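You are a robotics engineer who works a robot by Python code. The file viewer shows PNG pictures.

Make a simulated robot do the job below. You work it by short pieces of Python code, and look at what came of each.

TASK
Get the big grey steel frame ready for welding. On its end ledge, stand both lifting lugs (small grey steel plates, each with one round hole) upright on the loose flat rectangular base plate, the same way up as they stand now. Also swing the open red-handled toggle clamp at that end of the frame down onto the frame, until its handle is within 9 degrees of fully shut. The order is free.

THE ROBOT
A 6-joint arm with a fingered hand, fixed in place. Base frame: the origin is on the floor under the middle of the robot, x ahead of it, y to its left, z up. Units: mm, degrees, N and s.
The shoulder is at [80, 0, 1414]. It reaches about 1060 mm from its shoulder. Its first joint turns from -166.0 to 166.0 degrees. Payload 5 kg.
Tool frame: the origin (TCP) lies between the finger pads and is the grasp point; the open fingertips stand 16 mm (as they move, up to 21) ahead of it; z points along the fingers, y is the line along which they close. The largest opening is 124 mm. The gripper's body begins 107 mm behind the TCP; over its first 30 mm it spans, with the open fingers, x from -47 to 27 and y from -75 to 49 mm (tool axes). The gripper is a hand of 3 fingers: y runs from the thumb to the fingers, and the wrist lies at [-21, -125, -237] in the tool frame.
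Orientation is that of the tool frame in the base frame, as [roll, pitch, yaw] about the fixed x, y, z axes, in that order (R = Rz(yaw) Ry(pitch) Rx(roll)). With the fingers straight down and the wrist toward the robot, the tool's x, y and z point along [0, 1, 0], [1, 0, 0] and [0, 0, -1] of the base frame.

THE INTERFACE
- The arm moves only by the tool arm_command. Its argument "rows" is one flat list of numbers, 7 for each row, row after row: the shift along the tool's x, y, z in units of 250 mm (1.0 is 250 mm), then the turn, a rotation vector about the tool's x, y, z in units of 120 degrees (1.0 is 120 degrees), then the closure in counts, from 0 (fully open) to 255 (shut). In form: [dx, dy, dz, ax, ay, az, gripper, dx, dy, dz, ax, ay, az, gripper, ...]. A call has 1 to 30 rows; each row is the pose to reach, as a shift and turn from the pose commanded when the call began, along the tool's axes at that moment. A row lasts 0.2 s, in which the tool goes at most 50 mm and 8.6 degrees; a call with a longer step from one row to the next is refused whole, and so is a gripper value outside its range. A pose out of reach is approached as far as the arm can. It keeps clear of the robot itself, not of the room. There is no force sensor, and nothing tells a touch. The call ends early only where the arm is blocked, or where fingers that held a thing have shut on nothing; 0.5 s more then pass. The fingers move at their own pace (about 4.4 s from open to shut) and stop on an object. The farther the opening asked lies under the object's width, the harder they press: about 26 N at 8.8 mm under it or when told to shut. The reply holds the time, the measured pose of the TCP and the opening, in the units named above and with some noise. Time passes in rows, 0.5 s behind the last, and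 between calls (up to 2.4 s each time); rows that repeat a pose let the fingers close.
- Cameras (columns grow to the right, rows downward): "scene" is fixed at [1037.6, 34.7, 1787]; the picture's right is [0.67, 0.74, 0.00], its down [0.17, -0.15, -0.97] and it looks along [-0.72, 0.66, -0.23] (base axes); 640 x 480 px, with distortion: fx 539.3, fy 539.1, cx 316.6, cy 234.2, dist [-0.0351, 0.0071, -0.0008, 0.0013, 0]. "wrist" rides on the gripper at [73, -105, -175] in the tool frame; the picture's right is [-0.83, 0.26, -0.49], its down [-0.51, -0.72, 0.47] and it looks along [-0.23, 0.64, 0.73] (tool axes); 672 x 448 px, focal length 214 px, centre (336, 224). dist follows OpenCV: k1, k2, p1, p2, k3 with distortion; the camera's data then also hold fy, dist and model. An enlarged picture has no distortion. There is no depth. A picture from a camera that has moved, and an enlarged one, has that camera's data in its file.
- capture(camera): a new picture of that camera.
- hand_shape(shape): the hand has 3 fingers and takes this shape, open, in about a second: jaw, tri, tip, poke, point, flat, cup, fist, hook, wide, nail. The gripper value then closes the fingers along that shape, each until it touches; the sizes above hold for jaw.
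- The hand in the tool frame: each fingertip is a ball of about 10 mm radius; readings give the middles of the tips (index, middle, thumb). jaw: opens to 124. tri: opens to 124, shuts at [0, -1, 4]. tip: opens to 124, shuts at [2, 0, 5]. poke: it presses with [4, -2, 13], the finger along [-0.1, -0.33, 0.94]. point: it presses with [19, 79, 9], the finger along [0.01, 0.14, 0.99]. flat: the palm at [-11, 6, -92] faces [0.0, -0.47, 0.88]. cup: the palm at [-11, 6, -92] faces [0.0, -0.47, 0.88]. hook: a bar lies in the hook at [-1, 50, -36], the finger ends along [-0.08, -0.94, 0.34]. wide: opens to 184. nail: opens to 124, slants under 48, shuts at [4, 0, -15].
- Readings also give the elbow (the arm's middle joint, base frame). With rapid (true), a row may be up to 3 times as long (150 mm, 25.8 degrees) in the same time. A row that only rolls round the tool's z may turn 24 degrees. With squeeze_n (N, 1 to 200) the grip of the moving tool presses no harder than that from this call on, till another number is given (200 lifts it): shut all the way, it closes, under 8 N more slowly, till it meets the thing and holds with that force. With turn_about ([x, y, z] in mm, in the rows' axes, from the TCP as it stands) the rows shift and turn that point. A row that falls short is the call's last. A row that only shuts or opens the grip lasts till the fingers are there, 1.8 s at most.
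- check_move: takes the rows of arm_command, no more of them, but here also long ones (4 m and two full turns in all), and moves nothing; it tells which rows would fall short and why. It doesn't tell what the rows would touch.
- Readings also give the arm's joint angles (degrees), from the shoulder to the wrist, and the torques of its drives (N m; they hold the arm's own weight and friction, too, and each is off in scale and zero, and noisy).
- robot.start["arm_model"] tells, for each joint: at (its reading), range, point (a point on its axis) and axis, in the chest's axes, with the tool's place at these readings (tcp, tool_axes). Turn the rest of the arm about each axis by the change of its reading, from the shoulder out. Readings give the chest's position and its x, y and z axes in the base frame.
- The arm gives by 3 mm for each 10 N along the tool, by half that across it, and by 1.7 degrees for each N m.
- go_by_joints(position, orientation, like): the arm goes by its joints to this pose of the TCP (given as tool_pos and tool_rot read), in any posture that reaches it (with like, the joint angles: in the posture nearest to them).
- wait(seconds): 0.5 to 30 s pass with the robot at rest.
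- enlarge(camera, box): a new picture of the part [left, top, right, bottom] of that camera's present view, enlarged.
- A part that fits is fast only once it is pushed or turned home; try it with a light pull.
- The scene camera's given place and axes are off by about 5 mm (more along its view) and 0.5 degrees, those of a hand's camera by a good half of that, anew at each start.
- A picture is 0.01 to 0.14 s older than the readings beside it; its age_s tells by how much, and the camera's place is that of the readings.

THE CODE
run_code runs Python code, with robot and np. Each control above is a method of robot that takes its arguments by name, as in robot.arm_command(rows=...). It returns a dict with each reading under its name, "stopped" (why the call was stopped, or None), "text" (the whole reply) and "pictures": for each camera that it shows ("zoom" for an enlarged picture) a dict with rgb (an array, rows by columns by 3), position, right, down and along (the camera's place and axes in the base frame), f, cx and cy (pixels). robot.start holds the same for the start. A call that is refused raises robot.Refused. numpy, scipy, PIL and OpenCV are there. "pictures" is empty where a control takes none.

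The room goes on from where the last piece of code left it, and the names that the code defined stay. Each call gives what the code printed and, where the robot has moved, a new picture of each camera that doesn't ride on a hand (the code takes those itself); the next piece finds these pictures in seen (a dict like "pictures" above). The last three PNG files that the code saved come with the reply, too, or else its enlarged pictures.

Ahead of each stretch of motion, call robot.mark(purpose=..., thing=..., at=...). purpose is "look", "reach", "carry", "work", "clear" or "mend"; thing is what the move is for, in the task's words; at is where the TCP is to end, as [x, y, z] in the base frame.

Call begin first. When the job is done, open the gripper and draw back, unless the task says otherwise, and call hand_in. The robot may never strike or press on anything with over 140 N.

Request:
begin()

```text
The code runs in /workdir/runs/start0.
time: 0.0
tool_pos: [604.3, 435.0, 1706.3]
tool_rot: [180.0, 0.0, 90.1]
finger_gap: 123.6
shape: jaw
fingertips: [[9.7, 71.2, 4.2], [-15.8, 71.6, 5.7], [0.1, -72.6, 2.2]]
joint angles: [-45.9, 121.4, 0.0, 24.2, -28.5, -114.9, 26.6]
joint torques: [6.11, 21.58, -0.71, 3.16, -0.18, 0.85, -0.27]
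elbow: [310.9, 238.7, 1664.0]
chest position: [0.1, -0.5, 1413.9]
chest axes: [[1.0, 0.0004, 0.0], [-0.0004, 1.0, -0.0001], [0.0, 0.0001, 1.0]]
at 0 s; pictures: scene
```

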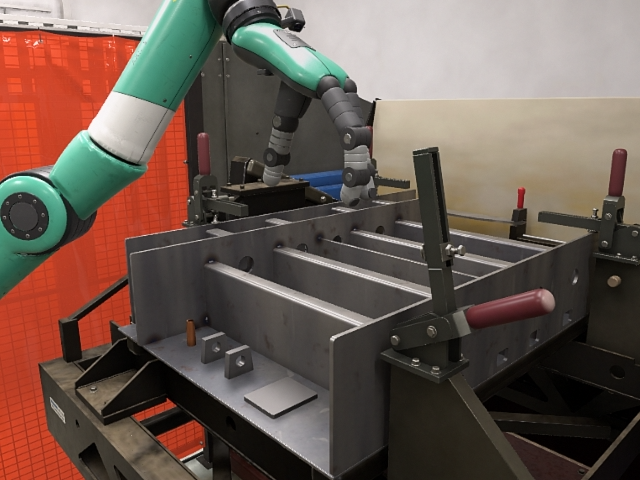

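```python
from PIL import Image
import json
print({k:(v if k!='pictures' else list(v)) for k,v in robot.start.items()})
p=robot.start['pictures']['scene']; print({k:v for k,v in p.items() if k!='rgb'})
def save(p,n,s=1):
    im=Image.fromarray(p['rgb']); 
    if s!=1: im=im.resize((int(im.width*s),int(im.height*s)),Image.LANCZOS)
    im.save(n+'.png')
w0=robot.capture(camera='wrist')['pictures']['wrist']; save(w0,'w0',2)
print({k:v for k,v in w0.items() if k!='rgb'})
z1=robot.enlarge(camera='scene',box=[170,300,330,420])['pictures']['zoom']; save(z1,'z1')
z2=robot.enlarge(camera='scene',box=[320,135,640,400])['pictures']['zoom']; save(z2,'z2')
print({k:v for k,v in z1.items() if k!='rgb'}, z1['rgb'].shape)
```

```text
{'stopped': None, 'text': 'time: 0.0\ntool_pos: [604.3, 435.0, 1706.3]\ntool_rot: [180.0, 0.0, 90.1]\nfinger_gap: 123.6\nshape: jaw\nfingertips: [[9.7, 71.2, 4.2], [-15.8, 71.6, 5.7], [0.1, -72.6, 2.2]]\njoint angles: [-45.9, 121.4, 0.0, 24.2, -28.5, -114.9, 26.6]\njoint torques: [6.11, 21.58, -0.71, 3.16, -0.18, 0.85, -0.27]\nelbow: [310.9, 238.7, 1664.0]\nchest position: [0.1, -0.5, 1413.9]\nchest axes: [[1.0, 0.0004, 0.0], [-0.0004, 1.0, -0.0001], [0.0, 0.0001, 1.0]]', 'time': 0.0, 'tool_pos': [604.3, 435.0, 1706.3], 'tool_rot': [180.0, 0.0, 90.1], 'finger_gap': 123.6, 'shape': 'jaw', 'fingertips': [[9.7, 71.2, 4.2], [-15.8, 71.6, 5.7], [0.1, -72.6, 2.2]], 'joint angles': [-45.9, 121.4, 0.0, 24.2, -28.5, -114.9, 26.6], 'joint torques': [6.11, 21.58, -0.71, 3.16, -0.18, 0.85, -0.27], 'elbow': [310.9, 238.7, 1664.0], 'chest position': [0.1, -0.5, 1413.9], 'chest axes': [[1.0, 0.0004, 0.0], [-0.0004, 1.0, -0.0001], [0.0, 0.0001, 1.0]], 'pictures': ['scene', 'wrist'], 'arm_model': {'at': [-45.9, 121.38, 0.0, 24.16, -28.48, -114.91, 26.59], 'range': [[-164.0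, 164.0], [-66.0, 124.0], [0.0, 0.0], [2.0, 147.0], [-164.0, 164.0], [-115.0, 55.0], [-172.0, 172.0]], 'point': [[80.0, -0.1, 106.9], [80.0, -0.1, 0.2], [153.9, 76.2, 65.0], [312.1, 239.5, 250.1], [381.2, 310.8, 324.8], [479.8, 412.5, 531.2], [521.9, 412.5, 475.3]], 'axis': [[0.0, 0.0001, -1.0], [0.7182, -0.6959, 0.0], [0.0, 0.0, 0.0], [0.7182, -0.6959, 0.0], [0.3937, 0.4063, 0.8246], [0.3577, -0.894, 0.2697], [0.6022, 0.0001, -0.7983]], 'slides': [False, False, False, False, False, False, False], 'tcp': [604.7, 433.9, 293.8], 'tool_axes': [[-0.0004, 1.0, -0.0002], [1.0, 0.0004, 0.0005], [0.0005, -0.0002, -1.0]]}}
{'position': array([1037.6,   34.7, 1787. ]), 'right': array([0.6749, 0.7379, 0.    ]), 'down': array([ 0.1666, -0.1524, -0.9742]), 'along': array([-0.7188,  0.6575, -0.2257]), 'f': 539.3, 'cx': 316.6, 'cy': 234.2, 'fy': 539.1, 'dist': array([-0.0351,  0.0071, -0.0008,  0.0013,  0.    ]), 'model': 'radial', 'age_s': 0.126}
{'position': array([ 499.5,  506.7, 1880.8]), 'right': array([ 0.261 , -0.8302,  0.4927]), 'down': array([-0.721 , -0.507 , -0.4723]), 'along': array([ 0.6419, -0.2319, -0.7309]), 'f': 214.1, 'cx': 336.0, 'cy': 224.0, 'age_s': 0.043}
{'position': array([1037.6,   34.7, 1787. ]), 'right': array([0.6749, 0.7379, 0.    ]), 'down': array([ 0.1666, -0.1524, -0.9742]), 'along': array([-0.7188,  0.6575, -0.2257]), 'f': 2128.8, 'cx': 585.3, 'cy': -260.0, 'age_s': 0.126} (480, 640, 3)
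at 0 s; pictures: w0.png, z1.png, z2.png
```

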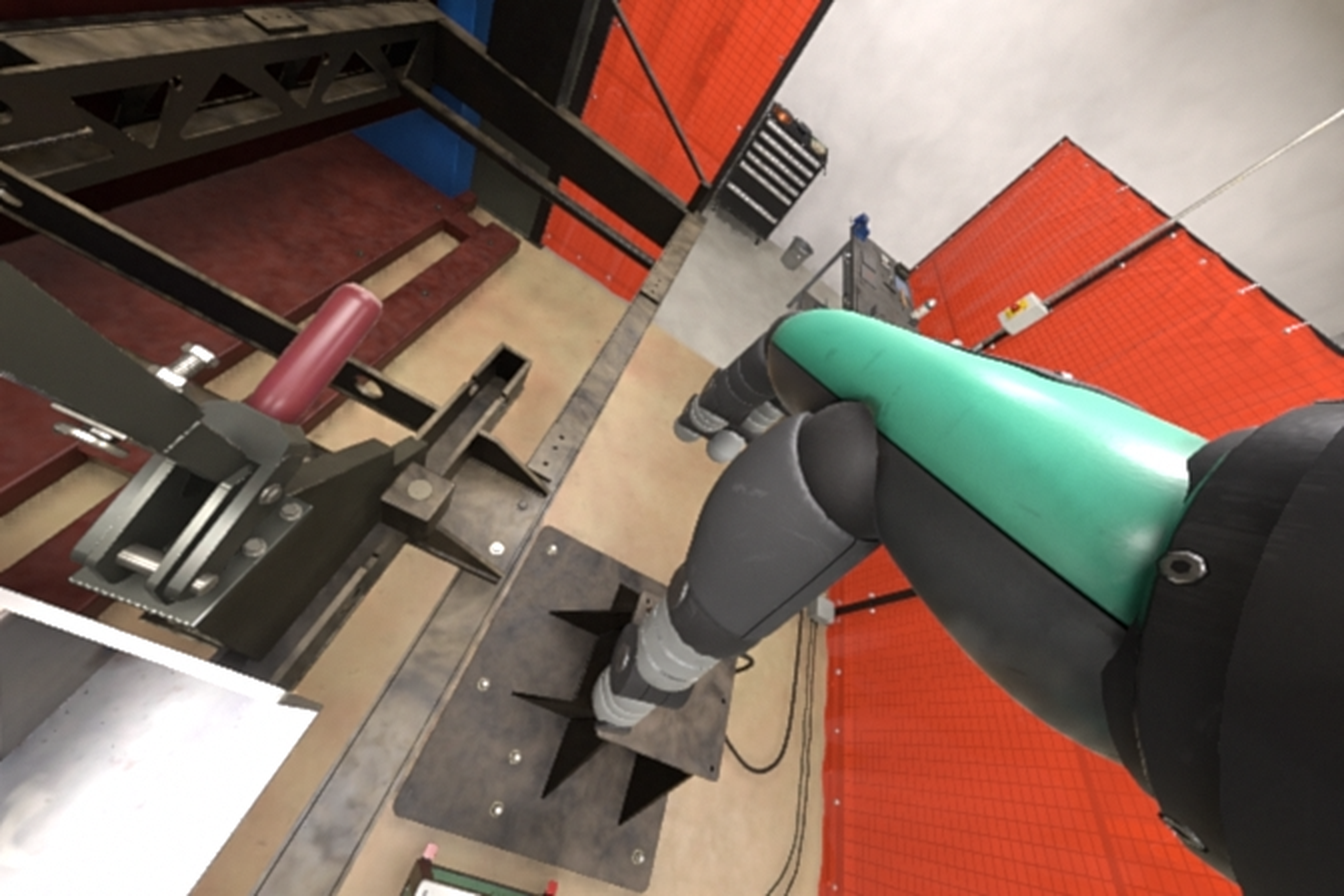

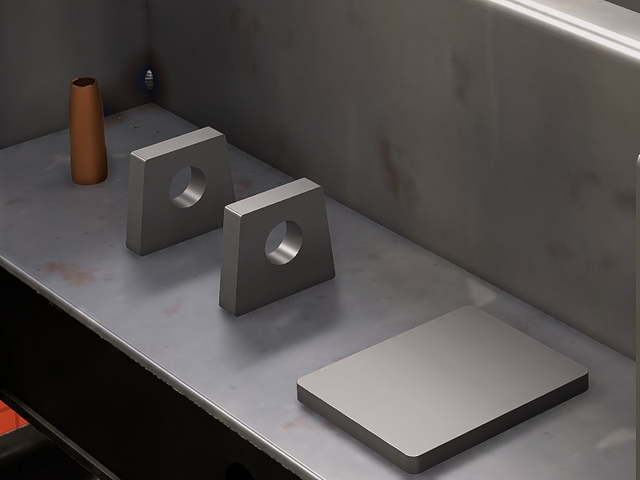

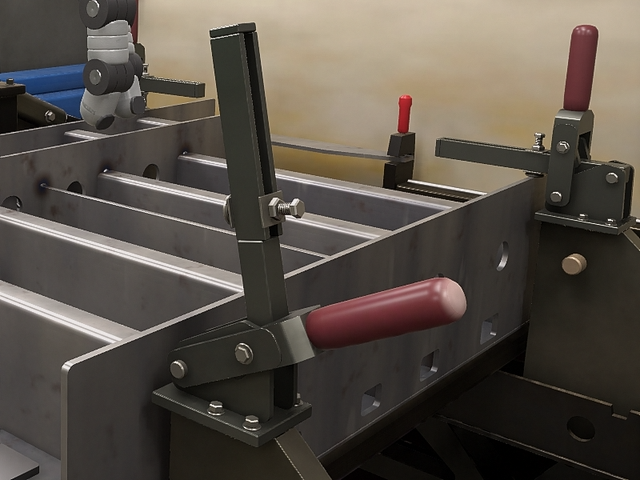

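```python
import cv2
from scipy.spatial.transform import Rotation as Rot
from scipy.optimize import least_squares
np.set_printoptions(precision=2,suppress=True,linewidth=150)
def ray(p,u,v):
    if 'dist' in p:
        K=np.array([[p['f'],0,p['cx']],[0,p['fy'],p['cy']],[0,0,1]])
        x,y=cv2.undistortPoints(np.array([[[u,v]]],float),K,np.array(p['dist']))[0,0]
    else: x=(u-p['cx'])/p['f']; y=(v-p['cy'])/p['f']
    d=x*np.array(p['right'])+y*np.array(p['down'])+np.array(p['along'])
    return np.array(p['position'],float),d/np.linalg.norm(d)
def proj(p,X):
    X=np.atleast_2d(np.array(X,float))-p['position']
    c=np.linalg.solve(np.array([p['right'],p['down'],p['along']]).T,X.T).T
    if 'dist' in p:
        K=np.array([[p['f'],0,p['cx']],[0,p['fy'],p['cy']],[0,0,1]])
        return cv2.projectPoints(c,np.zeros(3),np.zeros(3),K,np.array(p['dist']))[0].reshape(-1,2).squeeze()
    return np.c_[p['cx']+p['f']*c[:,0]/c[:,2],p['cy']+p['f']*c[:,1]/c[:,2]].squeeze()
def tri(*obs):
    A=np.zeros((3,3));b=np.zeros(3);rs=[ray(*o) for o in obs]
    for o,d in rs:
        M=np.eye(3)-np.outer(d,d);A+=M;b+=M@o
    X=np.linalg.solve(A,b)
    return X,[round(float(np.linalg.norm(np.cross(X-o,d))),1) for o,d in rs]
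def onpl(p,u,v,val,ax=2):
    o,d=ray(p,u,v); return o+d*(val-o[ax])/d[ax]
def enl(c,box,n=None,s=1):
    z=robot.enlarge(camera=c,box=[int(b) for b in box])['pictures']['zoom']
    if n: save(z,n,s)
    return z
wz1=enl('wrist',[0,120,240,380],'wz1',2); print(wz1['rgb'].shape)
z3=enl('scene',[370,280,510,385],'z3',2)
z4=enl('scene',[300,300,540,480],'z4',2)
```

```text
(448, 672, 3)
at 0 s; pictures: wz1.png, z3.png, z4.png
```

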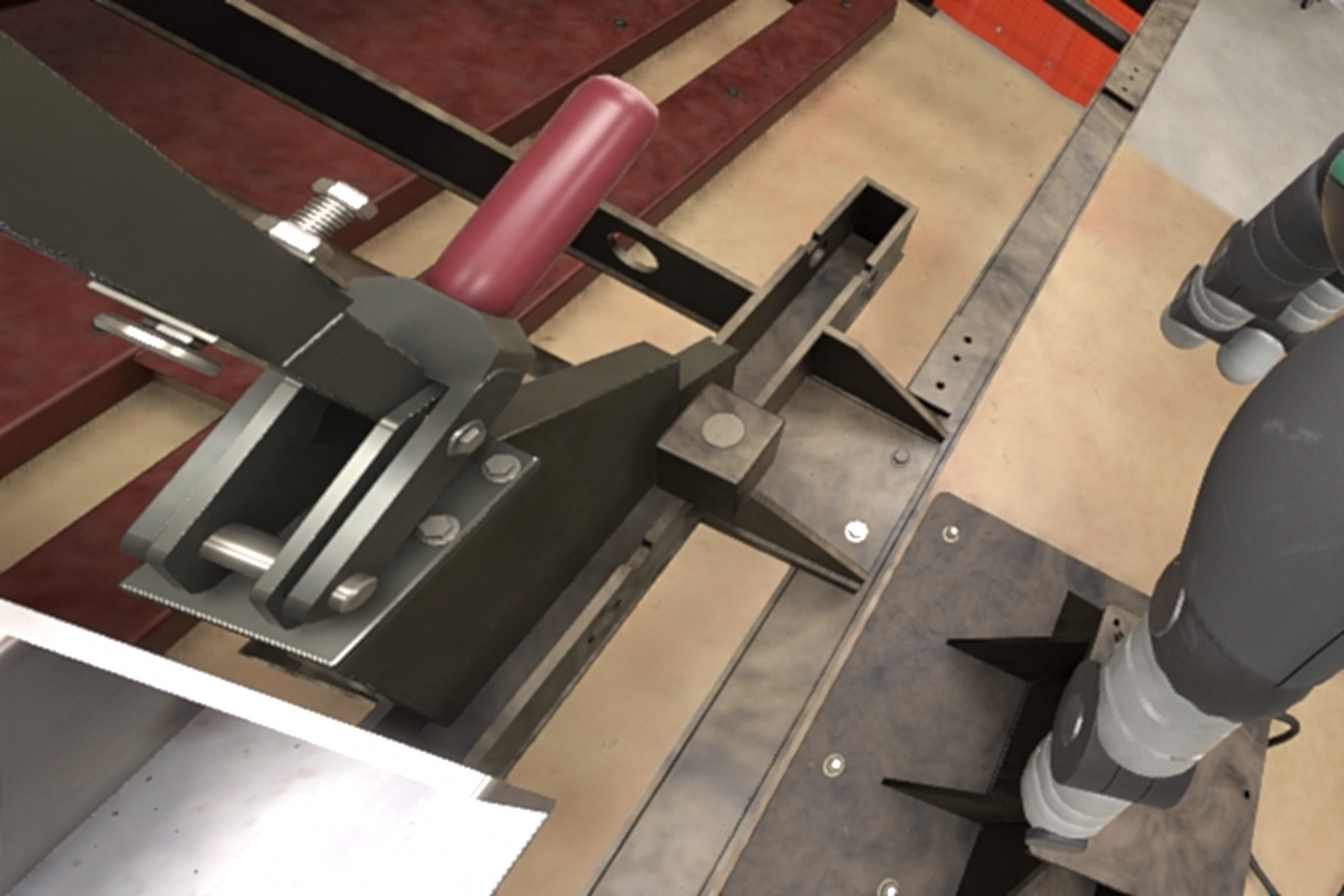

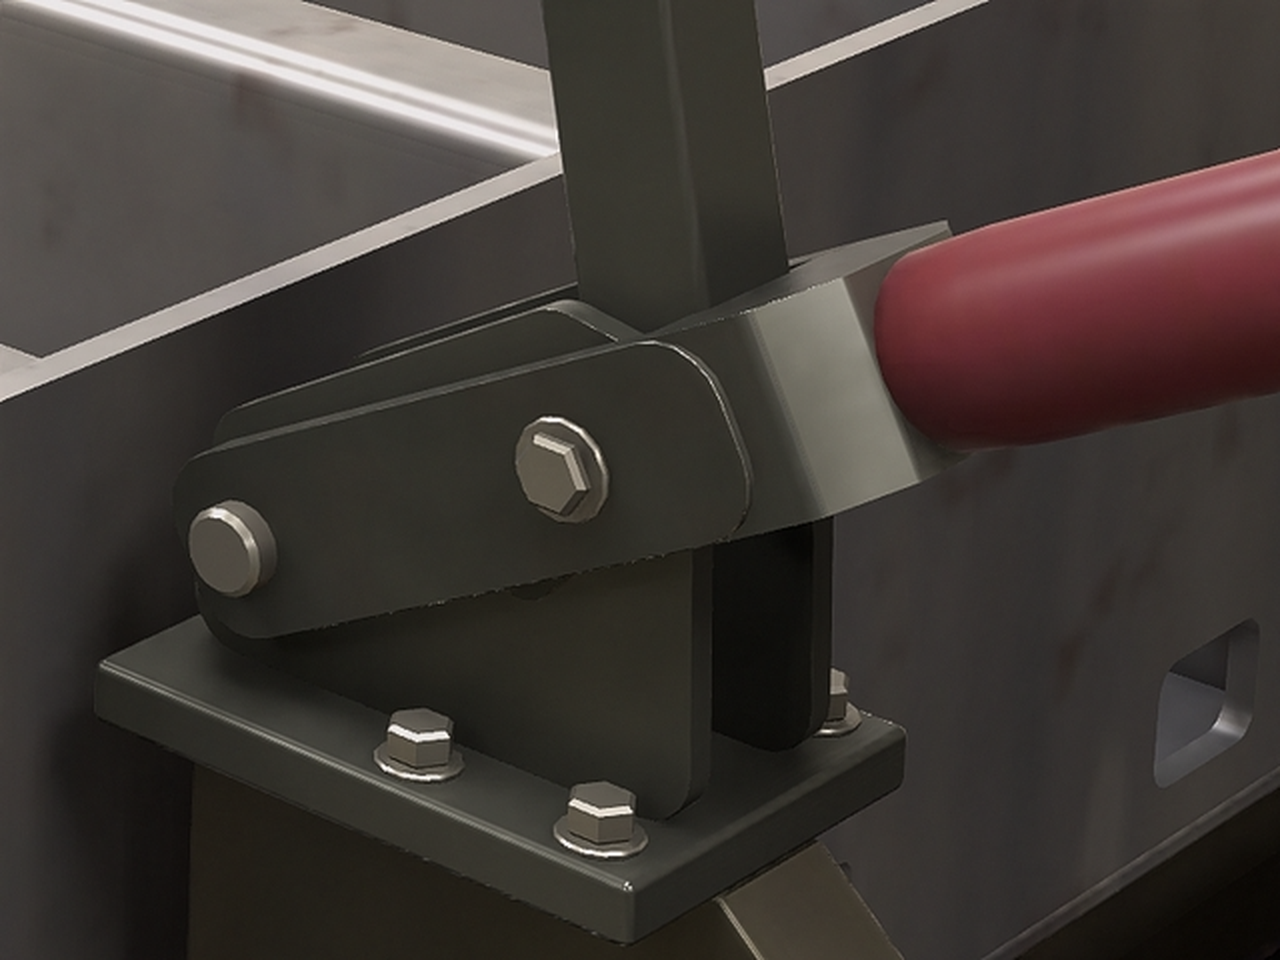

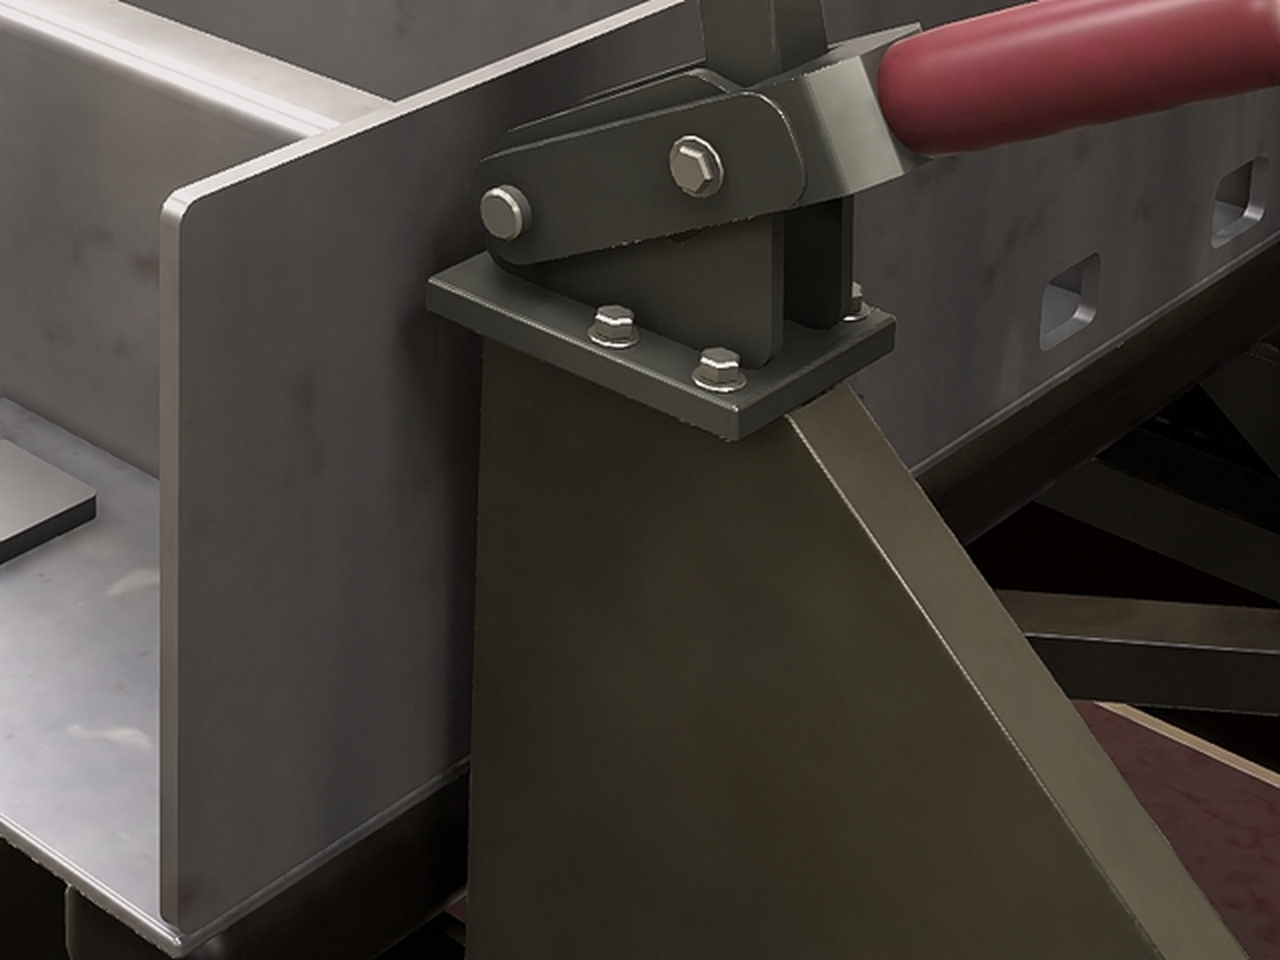

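```python
def o2(p,u,v,s=2): return (p,(u+.5)/s-.5,(v+.5)/s-.5)
pts={
'pivot end':(o2(z3,222,551),o2(wz1,365,594)),
'hex':(o2(z3,548,473),o2(wz1,472,438)),
'bolt1':(o2(z3,420,720),o2(wz1,438,528)),
'bolt2':(o2(z3,602,793),o2(wz1,502,465)),
'cornerA':(o2(z3,100,662),o2(wz1,333,665)),
'cornerB':(o2(z3,628,886),o2(wz1,537,459)),
'frame top corner':(o2(z4,178,195),o2(wz1,490,778)),
'frame bot corner':(o2(z4,180,942),o2(wz1,553,803)),
'handle end':((z2,455,301),o2(wz1,622,95)),
'bolt head':((z2,299,208),o2(wz1,347,194)),
}
for k,v in pts.items(): print(k,*tri(*v))
```

```text
pivot end [ 538.69  662.48 1431.75] [3.9, 3.9]
hex [ 603.71  665.49 1466.79] [4.3, 4.3]
bolt1 [ 576.37  668.99 1411.02] [2.9, 2.9]
bolt2 [ 613.48  669.03 1411.44] [2.8, 2.8]
cornerA [ 513.25  661.06 1402.15] [4.1, 4.1]
cornerB [ 625.15  661.62 1402.1 ] [3.5, 3.5]
frame top corner [ 494.8   571.86 1450.16] [5.3, 5.3]
frame bot corner [ 494.19  573.23 1200.03] [3.5, 3.5]
handle end [ 755.47  705.92 1544.95] [3.0, 3.0]
bolt head [ 625.35  701.56 1590.07] [3.2, 3.2]
at 0 s; pictures: none, as the robot has not moved
```

```python
zl=enl('scene',[180,312,272,381],'zl',2)
zp=enl('scene',[235,360,331,432],'zp',2)
zh=enl('scene',[250,120,390,225],'zh',2)
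def T(r):
    return Rot.from_euler('xyz',r['tool_rot'],degrees=True).as_matrix(),np.array(r['tool_pos'])
R0,P0=T(robot.start)
tips=[P0+R0@np.array(t) for t in robot.start['fingertips']]
print(proj(zh,tips)*2+.5)
from PIL import ImageDraw
def overlay(p,n,pts,s=2,rad=None,lines=None):
    im=Image.fromarray(p['rgb']); im=im.resize((int(im.width*s),int(im.height*s)),Image.LANCZOS); d=ImageDraw.Draw(im)
    for X in pts:
        u,v=(proj(p,X)+.5)*s-.5
        r=3 if rad is None else rad*p['f']*s/np.dot(np.array(X)-p['position'],p['along'])
        d.ellipse([u-r,v-r,u+r,v+r],outline=(0,255,0))
    for a,b in (lines or []):
        d.line([tuple((proj(p,a)+.5)*s-.5),tuple((proj(p,b)+.5)*s-.5)],fill=(0,255,255))
    im.save(n+'.png')
overlay(zh,'zh',tips,rad=10)
```

```text
[[1131.25  684.96]
 [ 976.61  723.74]
 [ 258.65  552.72]]
at 0 s; pictures: zl.png, zp.png, zh.png
```

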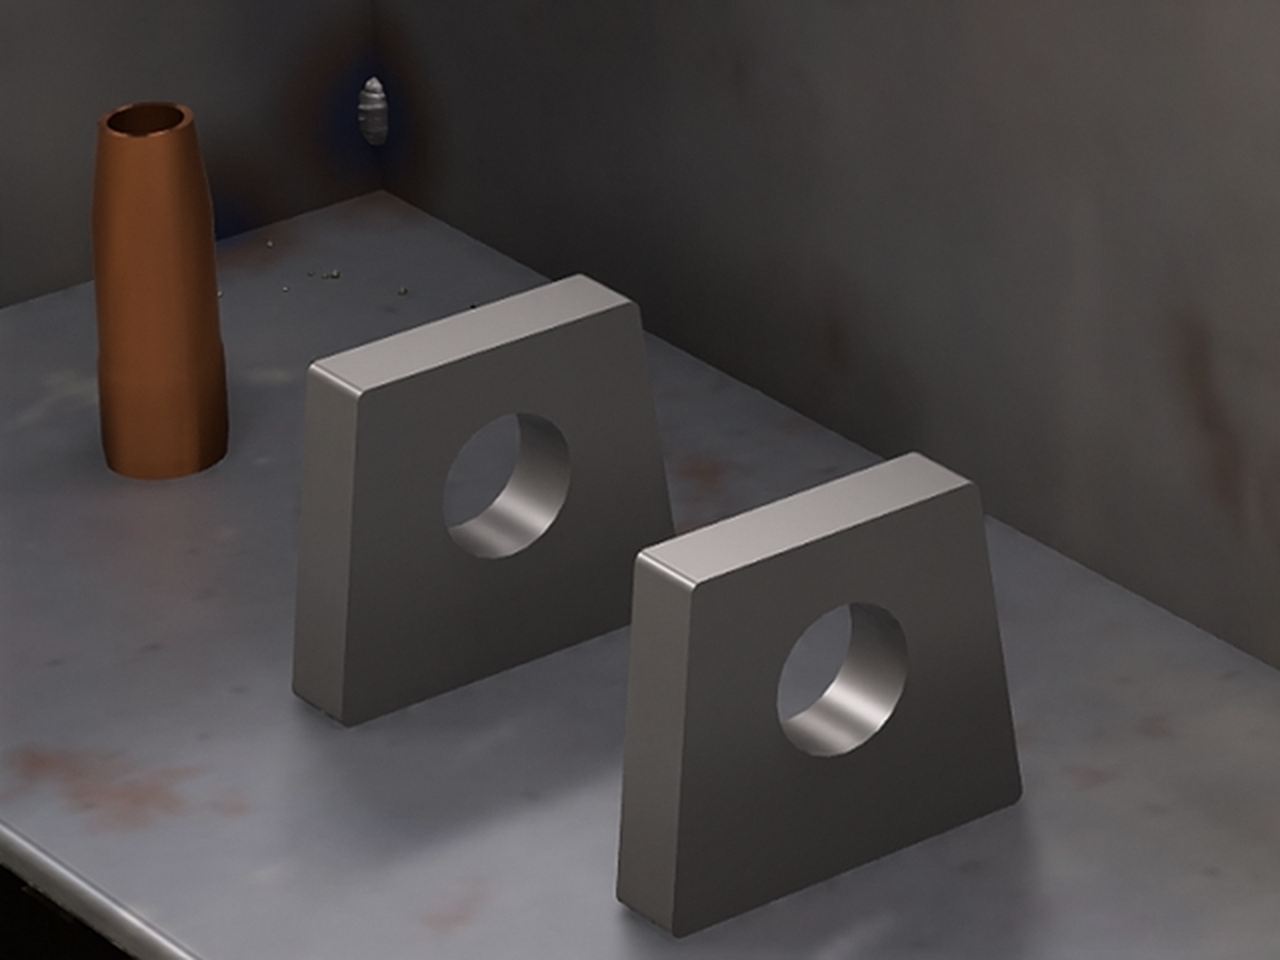

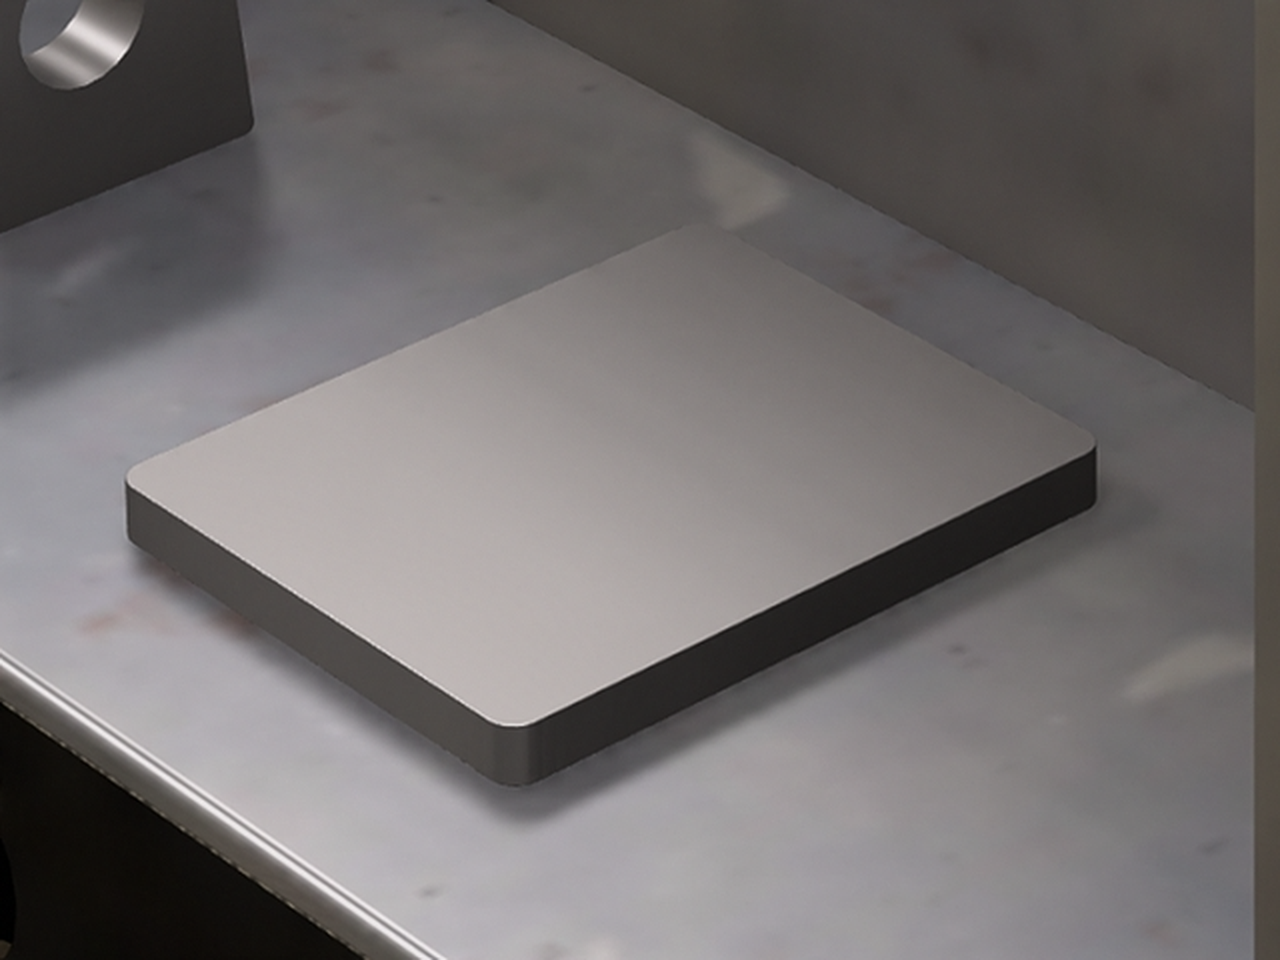

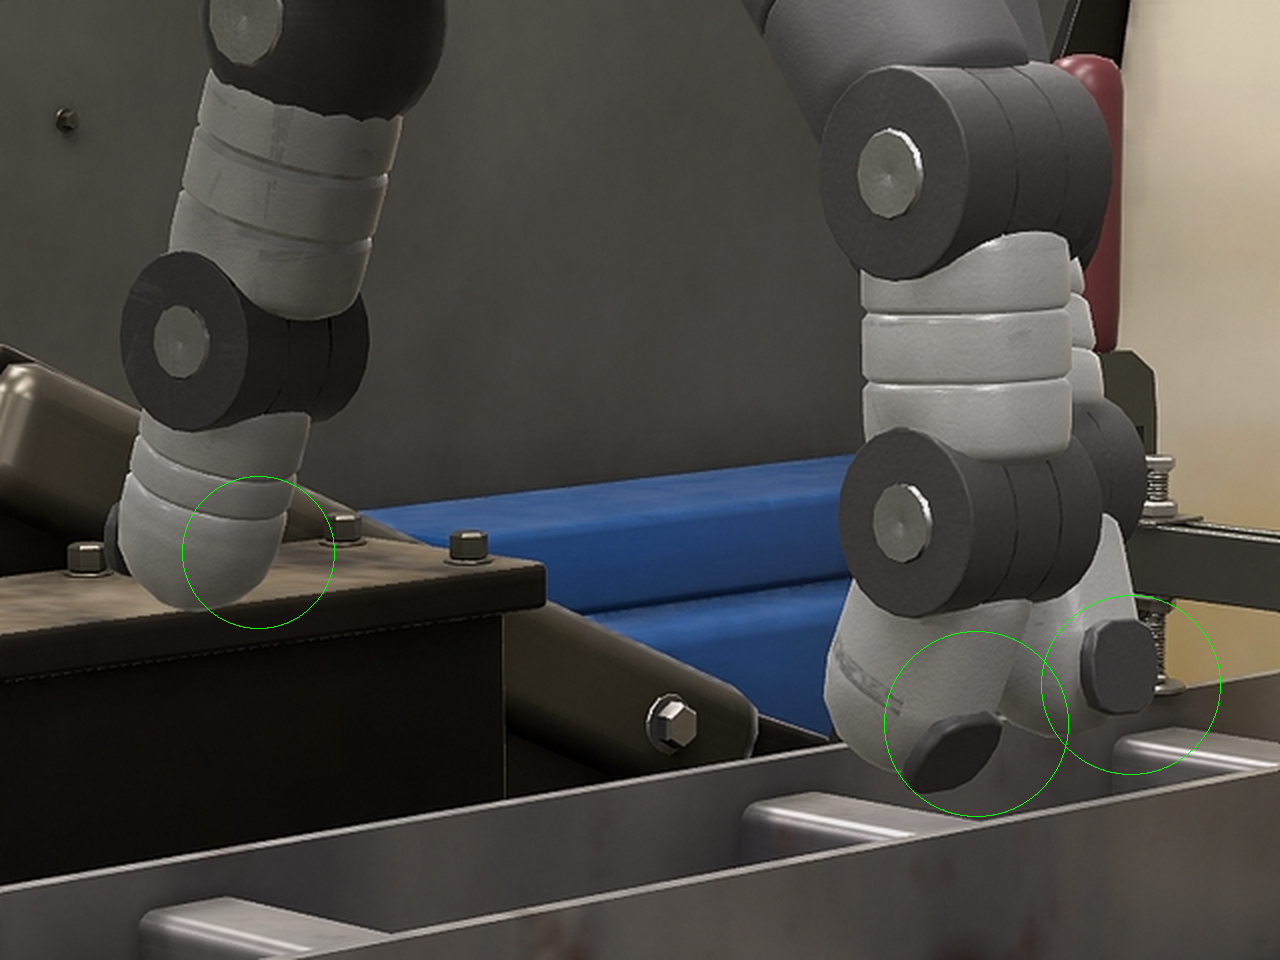

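```python
Z=1200
for n,(u,v) in dict(l1a=(292,695),l1b=(345,728),l2a=(616,903),l2b=(675,939),l2c=(1023,800),noz=(165,450),corner=(382,190),wall=(1280,668),edge=(0,825),edge2=(195,955)).items():
    print(n,onpl(*o2(zl,u,v),Z))
for n,(u,v) in dict(pa=(115,478),pb=(513,735),pc=(1110,438),pd=(703,217)).items():
    print(n,onpl(*o2(zp,u,v),Z+10))
print('pb bottom',onpl(*o2(zp,515,796),Z), 'wall',onpl(*o2(zp,1253,410),Z),onpl(*o2(zp,490,0),Z),'edge',onpl(*o2(zp,0,652),Z),onpl(*o2(zp,440,955),Z))
for H in (50,55,60):
  print(H)
  for n,(u,v) in dict(l1a=(310,364),l1b=(362,394),l1c=(638,302),l1d=(582,273),l2a=(638,552),l2b=(695,587),l2c=(977,482),l2d=(916,451)).items():
    print(n,onpl(*o2(zl,u,v),Z+H))
wh=enl('wrist',[250,180,430,380]); overlay(wh,'wh',tips,rad=10)
zc=enl('scene',[510,140,640,270],'zc',2)
```

```text
l1a [ -19.94  626.87 1200.  ]
l1b [  -2.96  627.15 1200.  ]
l2a [  80.94  627.35 1200.  ]
l2b [  97.58  627.78 1200.  ]
l2c [  96.72  697.39 1200.  ]
noz [-123.44  661.16 1200.  ]
corner [-203.87  756.2  1200.  ]
wall [  87.19  759.23 1200.  ]
edge [ -11.15  566.36 1200.  ]
edge2 [  49.91  567.87 1200.  ]
pa [ 191.89  601.82 1210.  ]
pb [ 291.53  603.06 1210.  ]
pc [ 288.25  725.28 1210.  ]
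pd [ 188.63  723.77 1210.  ]
pb bottom [ 291.6   603.15 1200.  ] wall [ 284.43  760.4  1200.  ] [  84.2   759.17 1200.  ] edge [ 207.72  569.24 1200.  ] [ 316.08  570.62 1200.  ]
50
l1a [ -38.9   644.41 1250.  ]
l1b [ -21.82  644.52 1250.  ]
l1c [ -22.87  701.47 1250.  ]
l1d [ -40.58  701.14 1250.  ]
l2a [  63.33  645.31 1250.  ]
l2b [  80.65  644.98 1250.  ]
l2c [  79.06  702.31 1250.  ]
l2d [  62.01  701.84 1250.  ]
55
l1a [ -28.88  638.74 1255.  ]
l1b [ -11.95  638.84 1255.  ]
l1c [ -12.99  695.26 1255.  ]
l1d [ -30.54  694.93 1255.  ]
l2a [  72.4   639.62 1255.  ]
l2b [  89.56  639.29 1255.  ]
l2c [  87.99  696.09 1255.  ]
l2d [  71.1   695.63 1255.  ]
60
l1a [ -18.85  633.06 1260.  ]
l1b [  -2.09  633.16 1260.  ]
l1c [  -3.12  689.05 1260.  ]
l1d [ -20.5   688.73 1260.  ]
l2a [  81.47  633.94 1260.  ]
l2b [  98.47  633.61 1260.  ]
l2c [  96.91  689.87 1260.  ]
l2d [  80.18  689.42 1260.  ]
at 0 s; pictures: wh.png, zc.png
```

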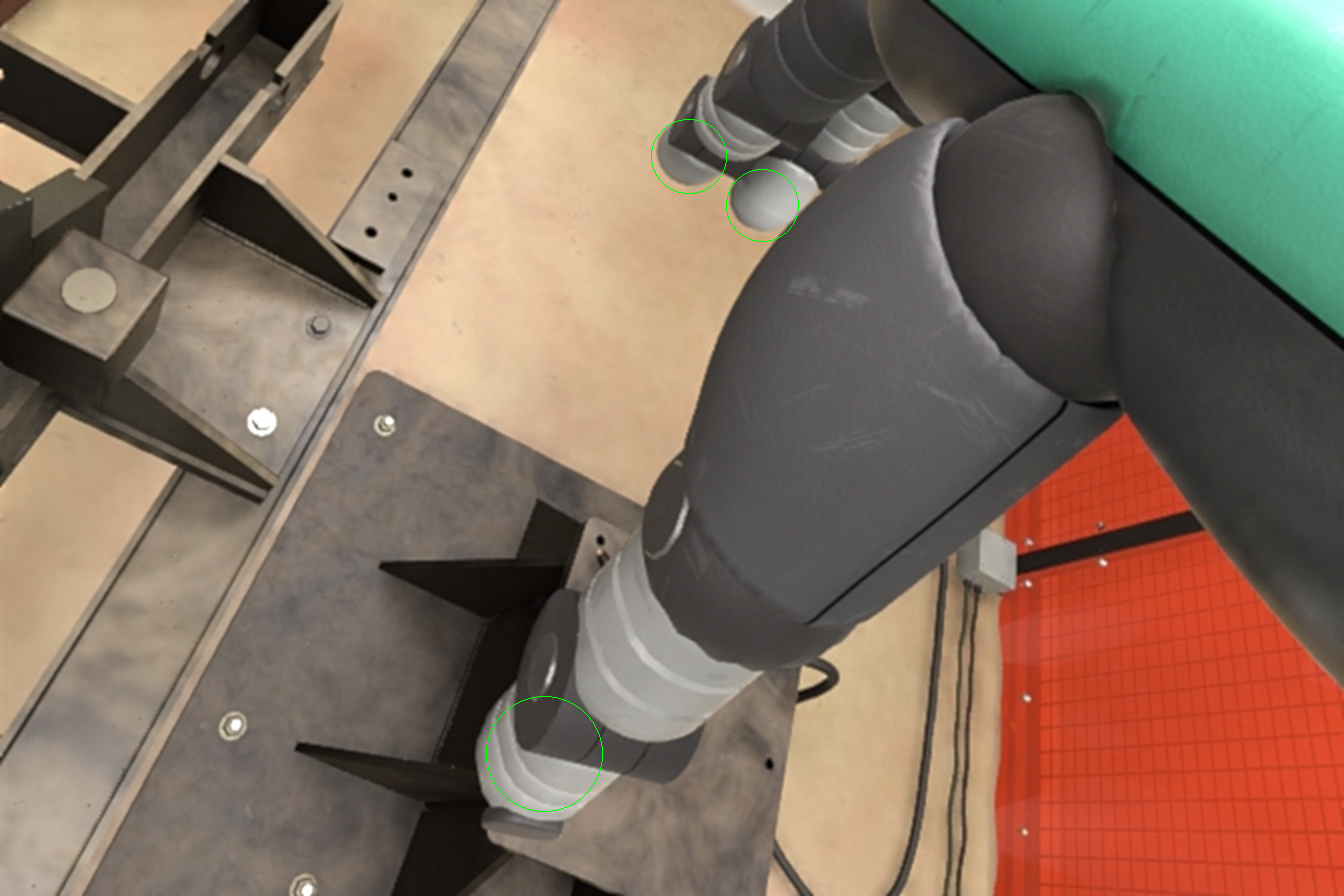

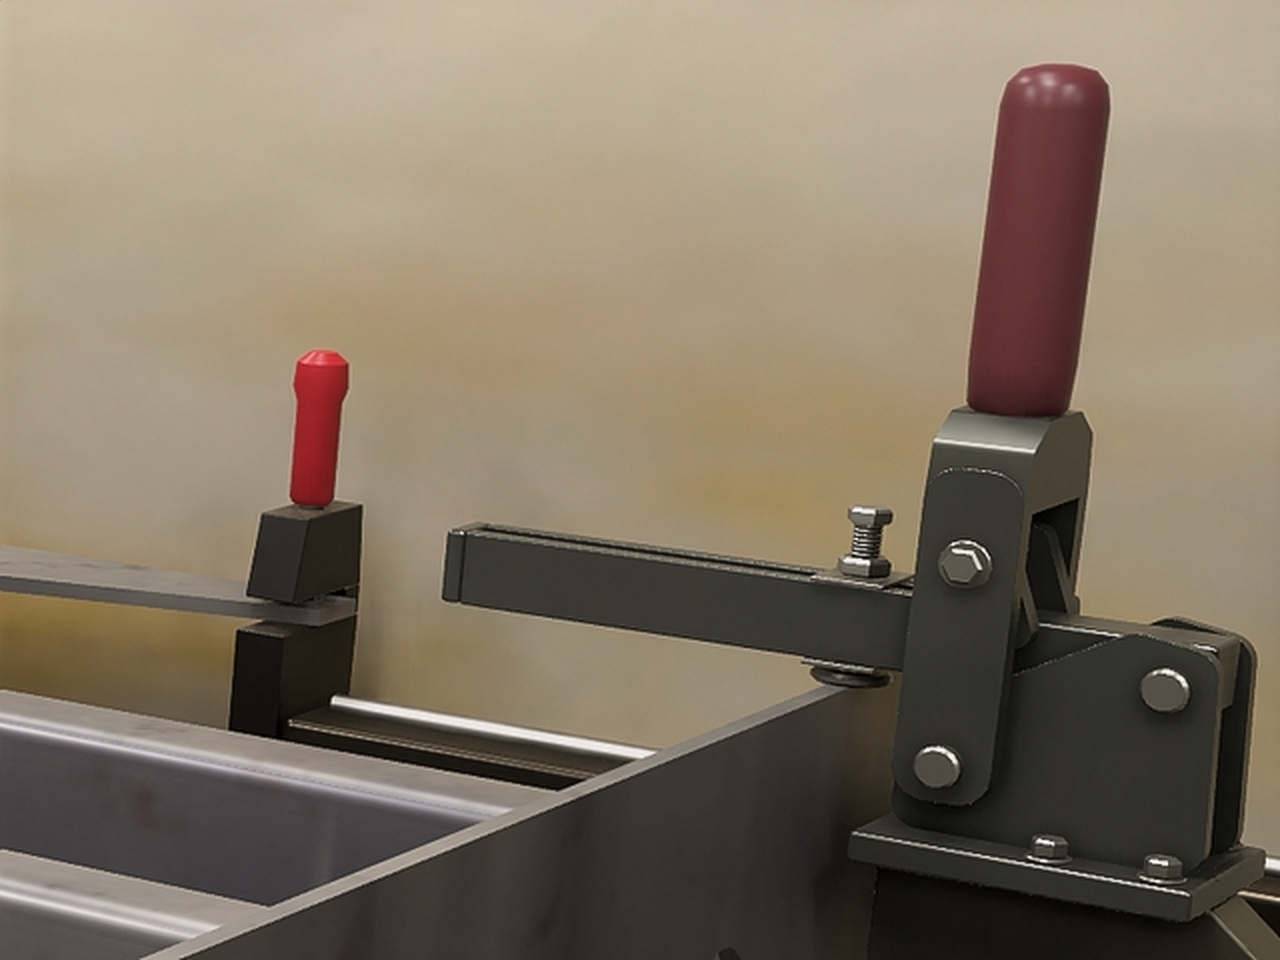

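```python
AM=robot.start['arm_model']; CH=np.array([0,0,1414.])
q0=np.array(AM['at']); RNG=np.array(AM['range'])
def fk(q,full=False):
    R=np.eye(3);t=np.zeros(3);P=[]
    for i in range(7):
        p=np.array(AM['point'][i]);a=np.array(AM['axis'][i])
        P.append(R@p+t+CH)
        if i==2: continue
        Ri=Rot.from_rotvec(a/np.linalg.norm(a)*np.radians(q[i]-q0[i])).as_matrix()
        t=t+R@(p-Ri@p);R=R@Ri
    out=(R@np.array(AM['tool_axes']).T,R@np.array(AM['tcp'])+t+CH)
    return out+(np.array(P),) if full else out
IX=[0,1,3,4,5,6]
def ik(R,P,qs):
    def f(x):
        q=np.zeros(7);q[IX]=x;r,p=fk(q)
        return np.r_[p-P,300*Rot.from_matrix(r@R.T).as_rotvec()]
    s=least_squares(f,np.clip(np.array(qs)[IX],RNG[IX,0]+.01,RNG[IX,1]-.01),bounds=(RNG[IX,0],RNG[IX,1]))
    q=np.zeros(7);q[IX]=s.x;return q,np.linalg.norm(s.fun)
# camera corrections
def corr(p,c):
    M=np.array([p['right'],p['down'],p['along']]).T
    M2=M@Rot.from_rotvec(np.radians(c[3:6])).as_matrix()
    o=dict(p);o['position']=np.array(p['position'])+M@c[:3];o['right'],o['down'],o['along']=M2.T;return o
def isscene(p): return abs(p['position'][0]-1037.6)<.01
def C(p,x=None):
    x=CAL if x is None else x
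    return corr(p,x[:6] if isscene(p) else x[6:12])
known=[(o2(zh,203,533),tips[2],1.5),(o2(zh,915,690),tips[1],1.5),(o2(zh,1065,655),tips[0],1.5),(o2(wh,692,150),tips[0],1.5),(o2(wh,766,197),tips[1],1.5),(o2(wh,540,758),tips[2],1.5)]
sig={k:0.6 for k in pts}; sig.update({'frame top corner':3,'frame bot corner':1.5,'handle end':4,'bolt head':1.5})
# lines: (obs a, obs b, direction index in the frame's axes)
lines=[(o2(zl,382,190),o2(zp,1253,410),0),(o2(zl,0,825),o2(z4,180,942),0),(o2(z4,200,193),o2(zc,850,689),1),(o2(z4,160,215),o2(z4,160,910),2)]
def bundle():
    names=list(pts);X0=np.array([tri(*pts[k])[0] for k in names])
    def f(x):
        r=[x[:3]/[4,4,7],x[3:6]/.45,x[6:9]/2.5,x[9:12]/.25]
        X=x[13:].reshape(-1,3)
        for k,Xi in zip(names,X):
            for p,u,v in pts[k]:
                o,d=ray(C(p,x),u,v); r.append(np.cross(Xi-o,d)/sig.get(k,.7))
        for (p,u,v),Xi,s in known:
            o,d=ray(C(p,x),u,v); r.append(np.cross(Xi-o,d)/s)
        Rf=Rot.from_euler('z',x[12],degrees=True).as_matrix()
        for a,b,i in lines:
            n=np.cross(ray(C(a[0],x),*a[1:])[1],ray(C(b[0],x),*b[1:])[1]);n/=np.linalg.norm(n)
            r.append([n@Rf[:,i]/0.0015])
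        return np.concatenate(r)
    s=least_squares(f,np.r_[np.zeros(13),X0.ravel()])
    cov=np.linalg.inv(s.jac.T@s.jac);sd=np.sqrt(np.diag(cov))
    print('cal',s.x[:13],'cost',s.cost)
    for k,X,e in zip(names,s.x[13:].reshape(-1,3),sd[13:].reshape(-1,3)): print(k,X,e,tri(*[(C(p,s.x),u,v) for p,u,v in pts[k]])[1])
    return s.x[:13],dict(zip(names,s.x[13:].reshape(-1,3)))
CAL,PX=bundle()
```

```text
cal [ 2.89  1.69 -2.14 -0.14  0.38  0.4  -0.19  1.59  2.1  -0.02 -0.04 -0.03 -0.1 ] cost 7.1854095166009175
pivot end [ 541.45  666.07 1424.74] [1.65 2.36 2.66] [0.1, 0.1]
hex [ 607.27  669.1  1459.58] [1.52 2.27 2.39] [0.9, 0.9]
bolt1 [ 579.46  672.51 1403.65] [1.62 2.42 2.85] [0.7, 0.7]
bolt2 [ 616.95  672.44 1403.92] [1.61 2.4  2.86] [0.5, 0.5]
cornerA [ 515.72  664.55 1395.2 ] [1.78 2.43 2.91] [0.1, 0.1]
cornerB [ 628.68  664.84 1394.6 ] [1.62 2.36 2.94] [0.2, 0.2]
frame top corner [ 497.22  574.25 1445.04] [3.08 3.23 4.39] [1.3, 1.3]
frame bot corner [ 496.05  575.13 1193.49] [2.51 2.62 5.21] [0.0, 0.0]
handle end [ 761.44  709.88 1537.6 ] [3.83 5.07 4.35] [0.6, 0.6]
bolt head [ 629.88  706.69 1582.84] [1.87 2.87 2.08] [0.1, 0.1]
at 0 s; pictures: none, as the robot has not moved
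```

```python
def c2(p,u,v,s=2): return o2(C(p),u,v,s)
print('far corner',onpl(*c2(z3,903,729),1394.8),onpl(*c2(wz1,121,585),1394.8))
YC=707
for n,o in dict(h_end=c2(z2,456,301,1),h_top1=c2(z2,330,305,1),h_bot1=c2(z2,335,349,1),h_top2=c2(z2,430,279,1),h_bot2=c2(z2,440,326,1),armtop=c2(z2,235,28,1),armtop2=c2(z2,250,25,1),wh_end=c2(wz1,622,95),wh_base=c2(wz1,470,295)).items(): print(n,onpl(*o,YC,1))
Z=1194
for n,(u,v) in dict(l1a=(292,695),l1b=(345,728),l2a=(616,903),l2b=(675,939),l2c=(1023,800),noz=(165,450),corner=(382,190),wall=(1280,668),edge=(0,825)).items():
    print(n,onpl(*c2(zl,u,v),Z))
for n,(u,v) in dict(pa=(115,478),pb=(513,735),pc=(1110,438),pd=(703,217)).items():
    print(n,onpl(*c2(zp,u,v),Z+10))
sc=C(robot.start['pictures']['scene'])
print('cross top',onpl(sc,207,265,762,1),onpl(sc,355,326,762,1))
# far clamp
yf=onpl(*c2(zc,852,833),1395); print(yf,onpl(*c2(zc,1190,893),1395))
for n,(u,v,dy) in dict(piv=(935,767,1.5),hex=(962,565,4.5),piv2=(1163,690,16),top=(1057,72,42),base=(1020,405,42),armend=(447,530,30),pad=(850,680,42)).items(): print(n,onpl(*c2(zc,u,v),yf[1]+dy,1))
```

```text
far corner [ 629.17  746.55 1394.8 ] [ 515.81  746.12 1394.8 ]
h_end [ 762.89  707.   1538.31]
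h_top1 [ 663.06  707.   1508.07]
h_bot1 [ 670.13  707.   1472.2 ]
h_top2 [ 742.4   707.   1550.01]
h_bot2 [ 753.06  707.   1516.12]
armtop [ 559.49  707.   1724.34]
armtop2 [ 574.23  707.   1727.53]
wh_end [ 757.7   707.   1543.32]
wh_base [ 657.39  707.   1483.72]
l1a [ -18.66  636.16 1194.  ]
l1b [  -1.51  636.27 1194.  ]
l2a [  83.13  635.63 1194.  ]
l2b [  99.91  635.9  1194.  ]
l2c [ 100.22  705.46 1194.  ]
noz [-122.47  671.49 1194.  ]
corner [-201.8   767.26 1194.  ]
wall [  91.68  767.27 1194.  ]
edge [ -10.88  575.52 1194.  ]
pa [ 194.5   609.11 1204.  ]
pb [ 294.95  609.36 1204.  ]
pc [ 293.51  731.44 1204.  ]
pd [ 193.2   730.95 1204.  ]
cross top [-175.34  762.   1377.85] [ 367.02  762.   1368.57]
[ 514.91 1560.78 1395.  ] [ 628.59 1561.83 1395.  ]
piv [ 540.3  1562.28 1424.86]
hex [ 540.18 1565.28 1500.28]
piv2 [ 607.37 1576.78 1462.84]
top [ 539.64 1602.78 1676.26]
base [ 540.98 1602.78 1555.1 ]
armend [ 337.4  1590.78 1482.29]
pad [ 493.34 1602.78 1443.5 ]
at 0 s; pictures: none, as the robot has not moved
```

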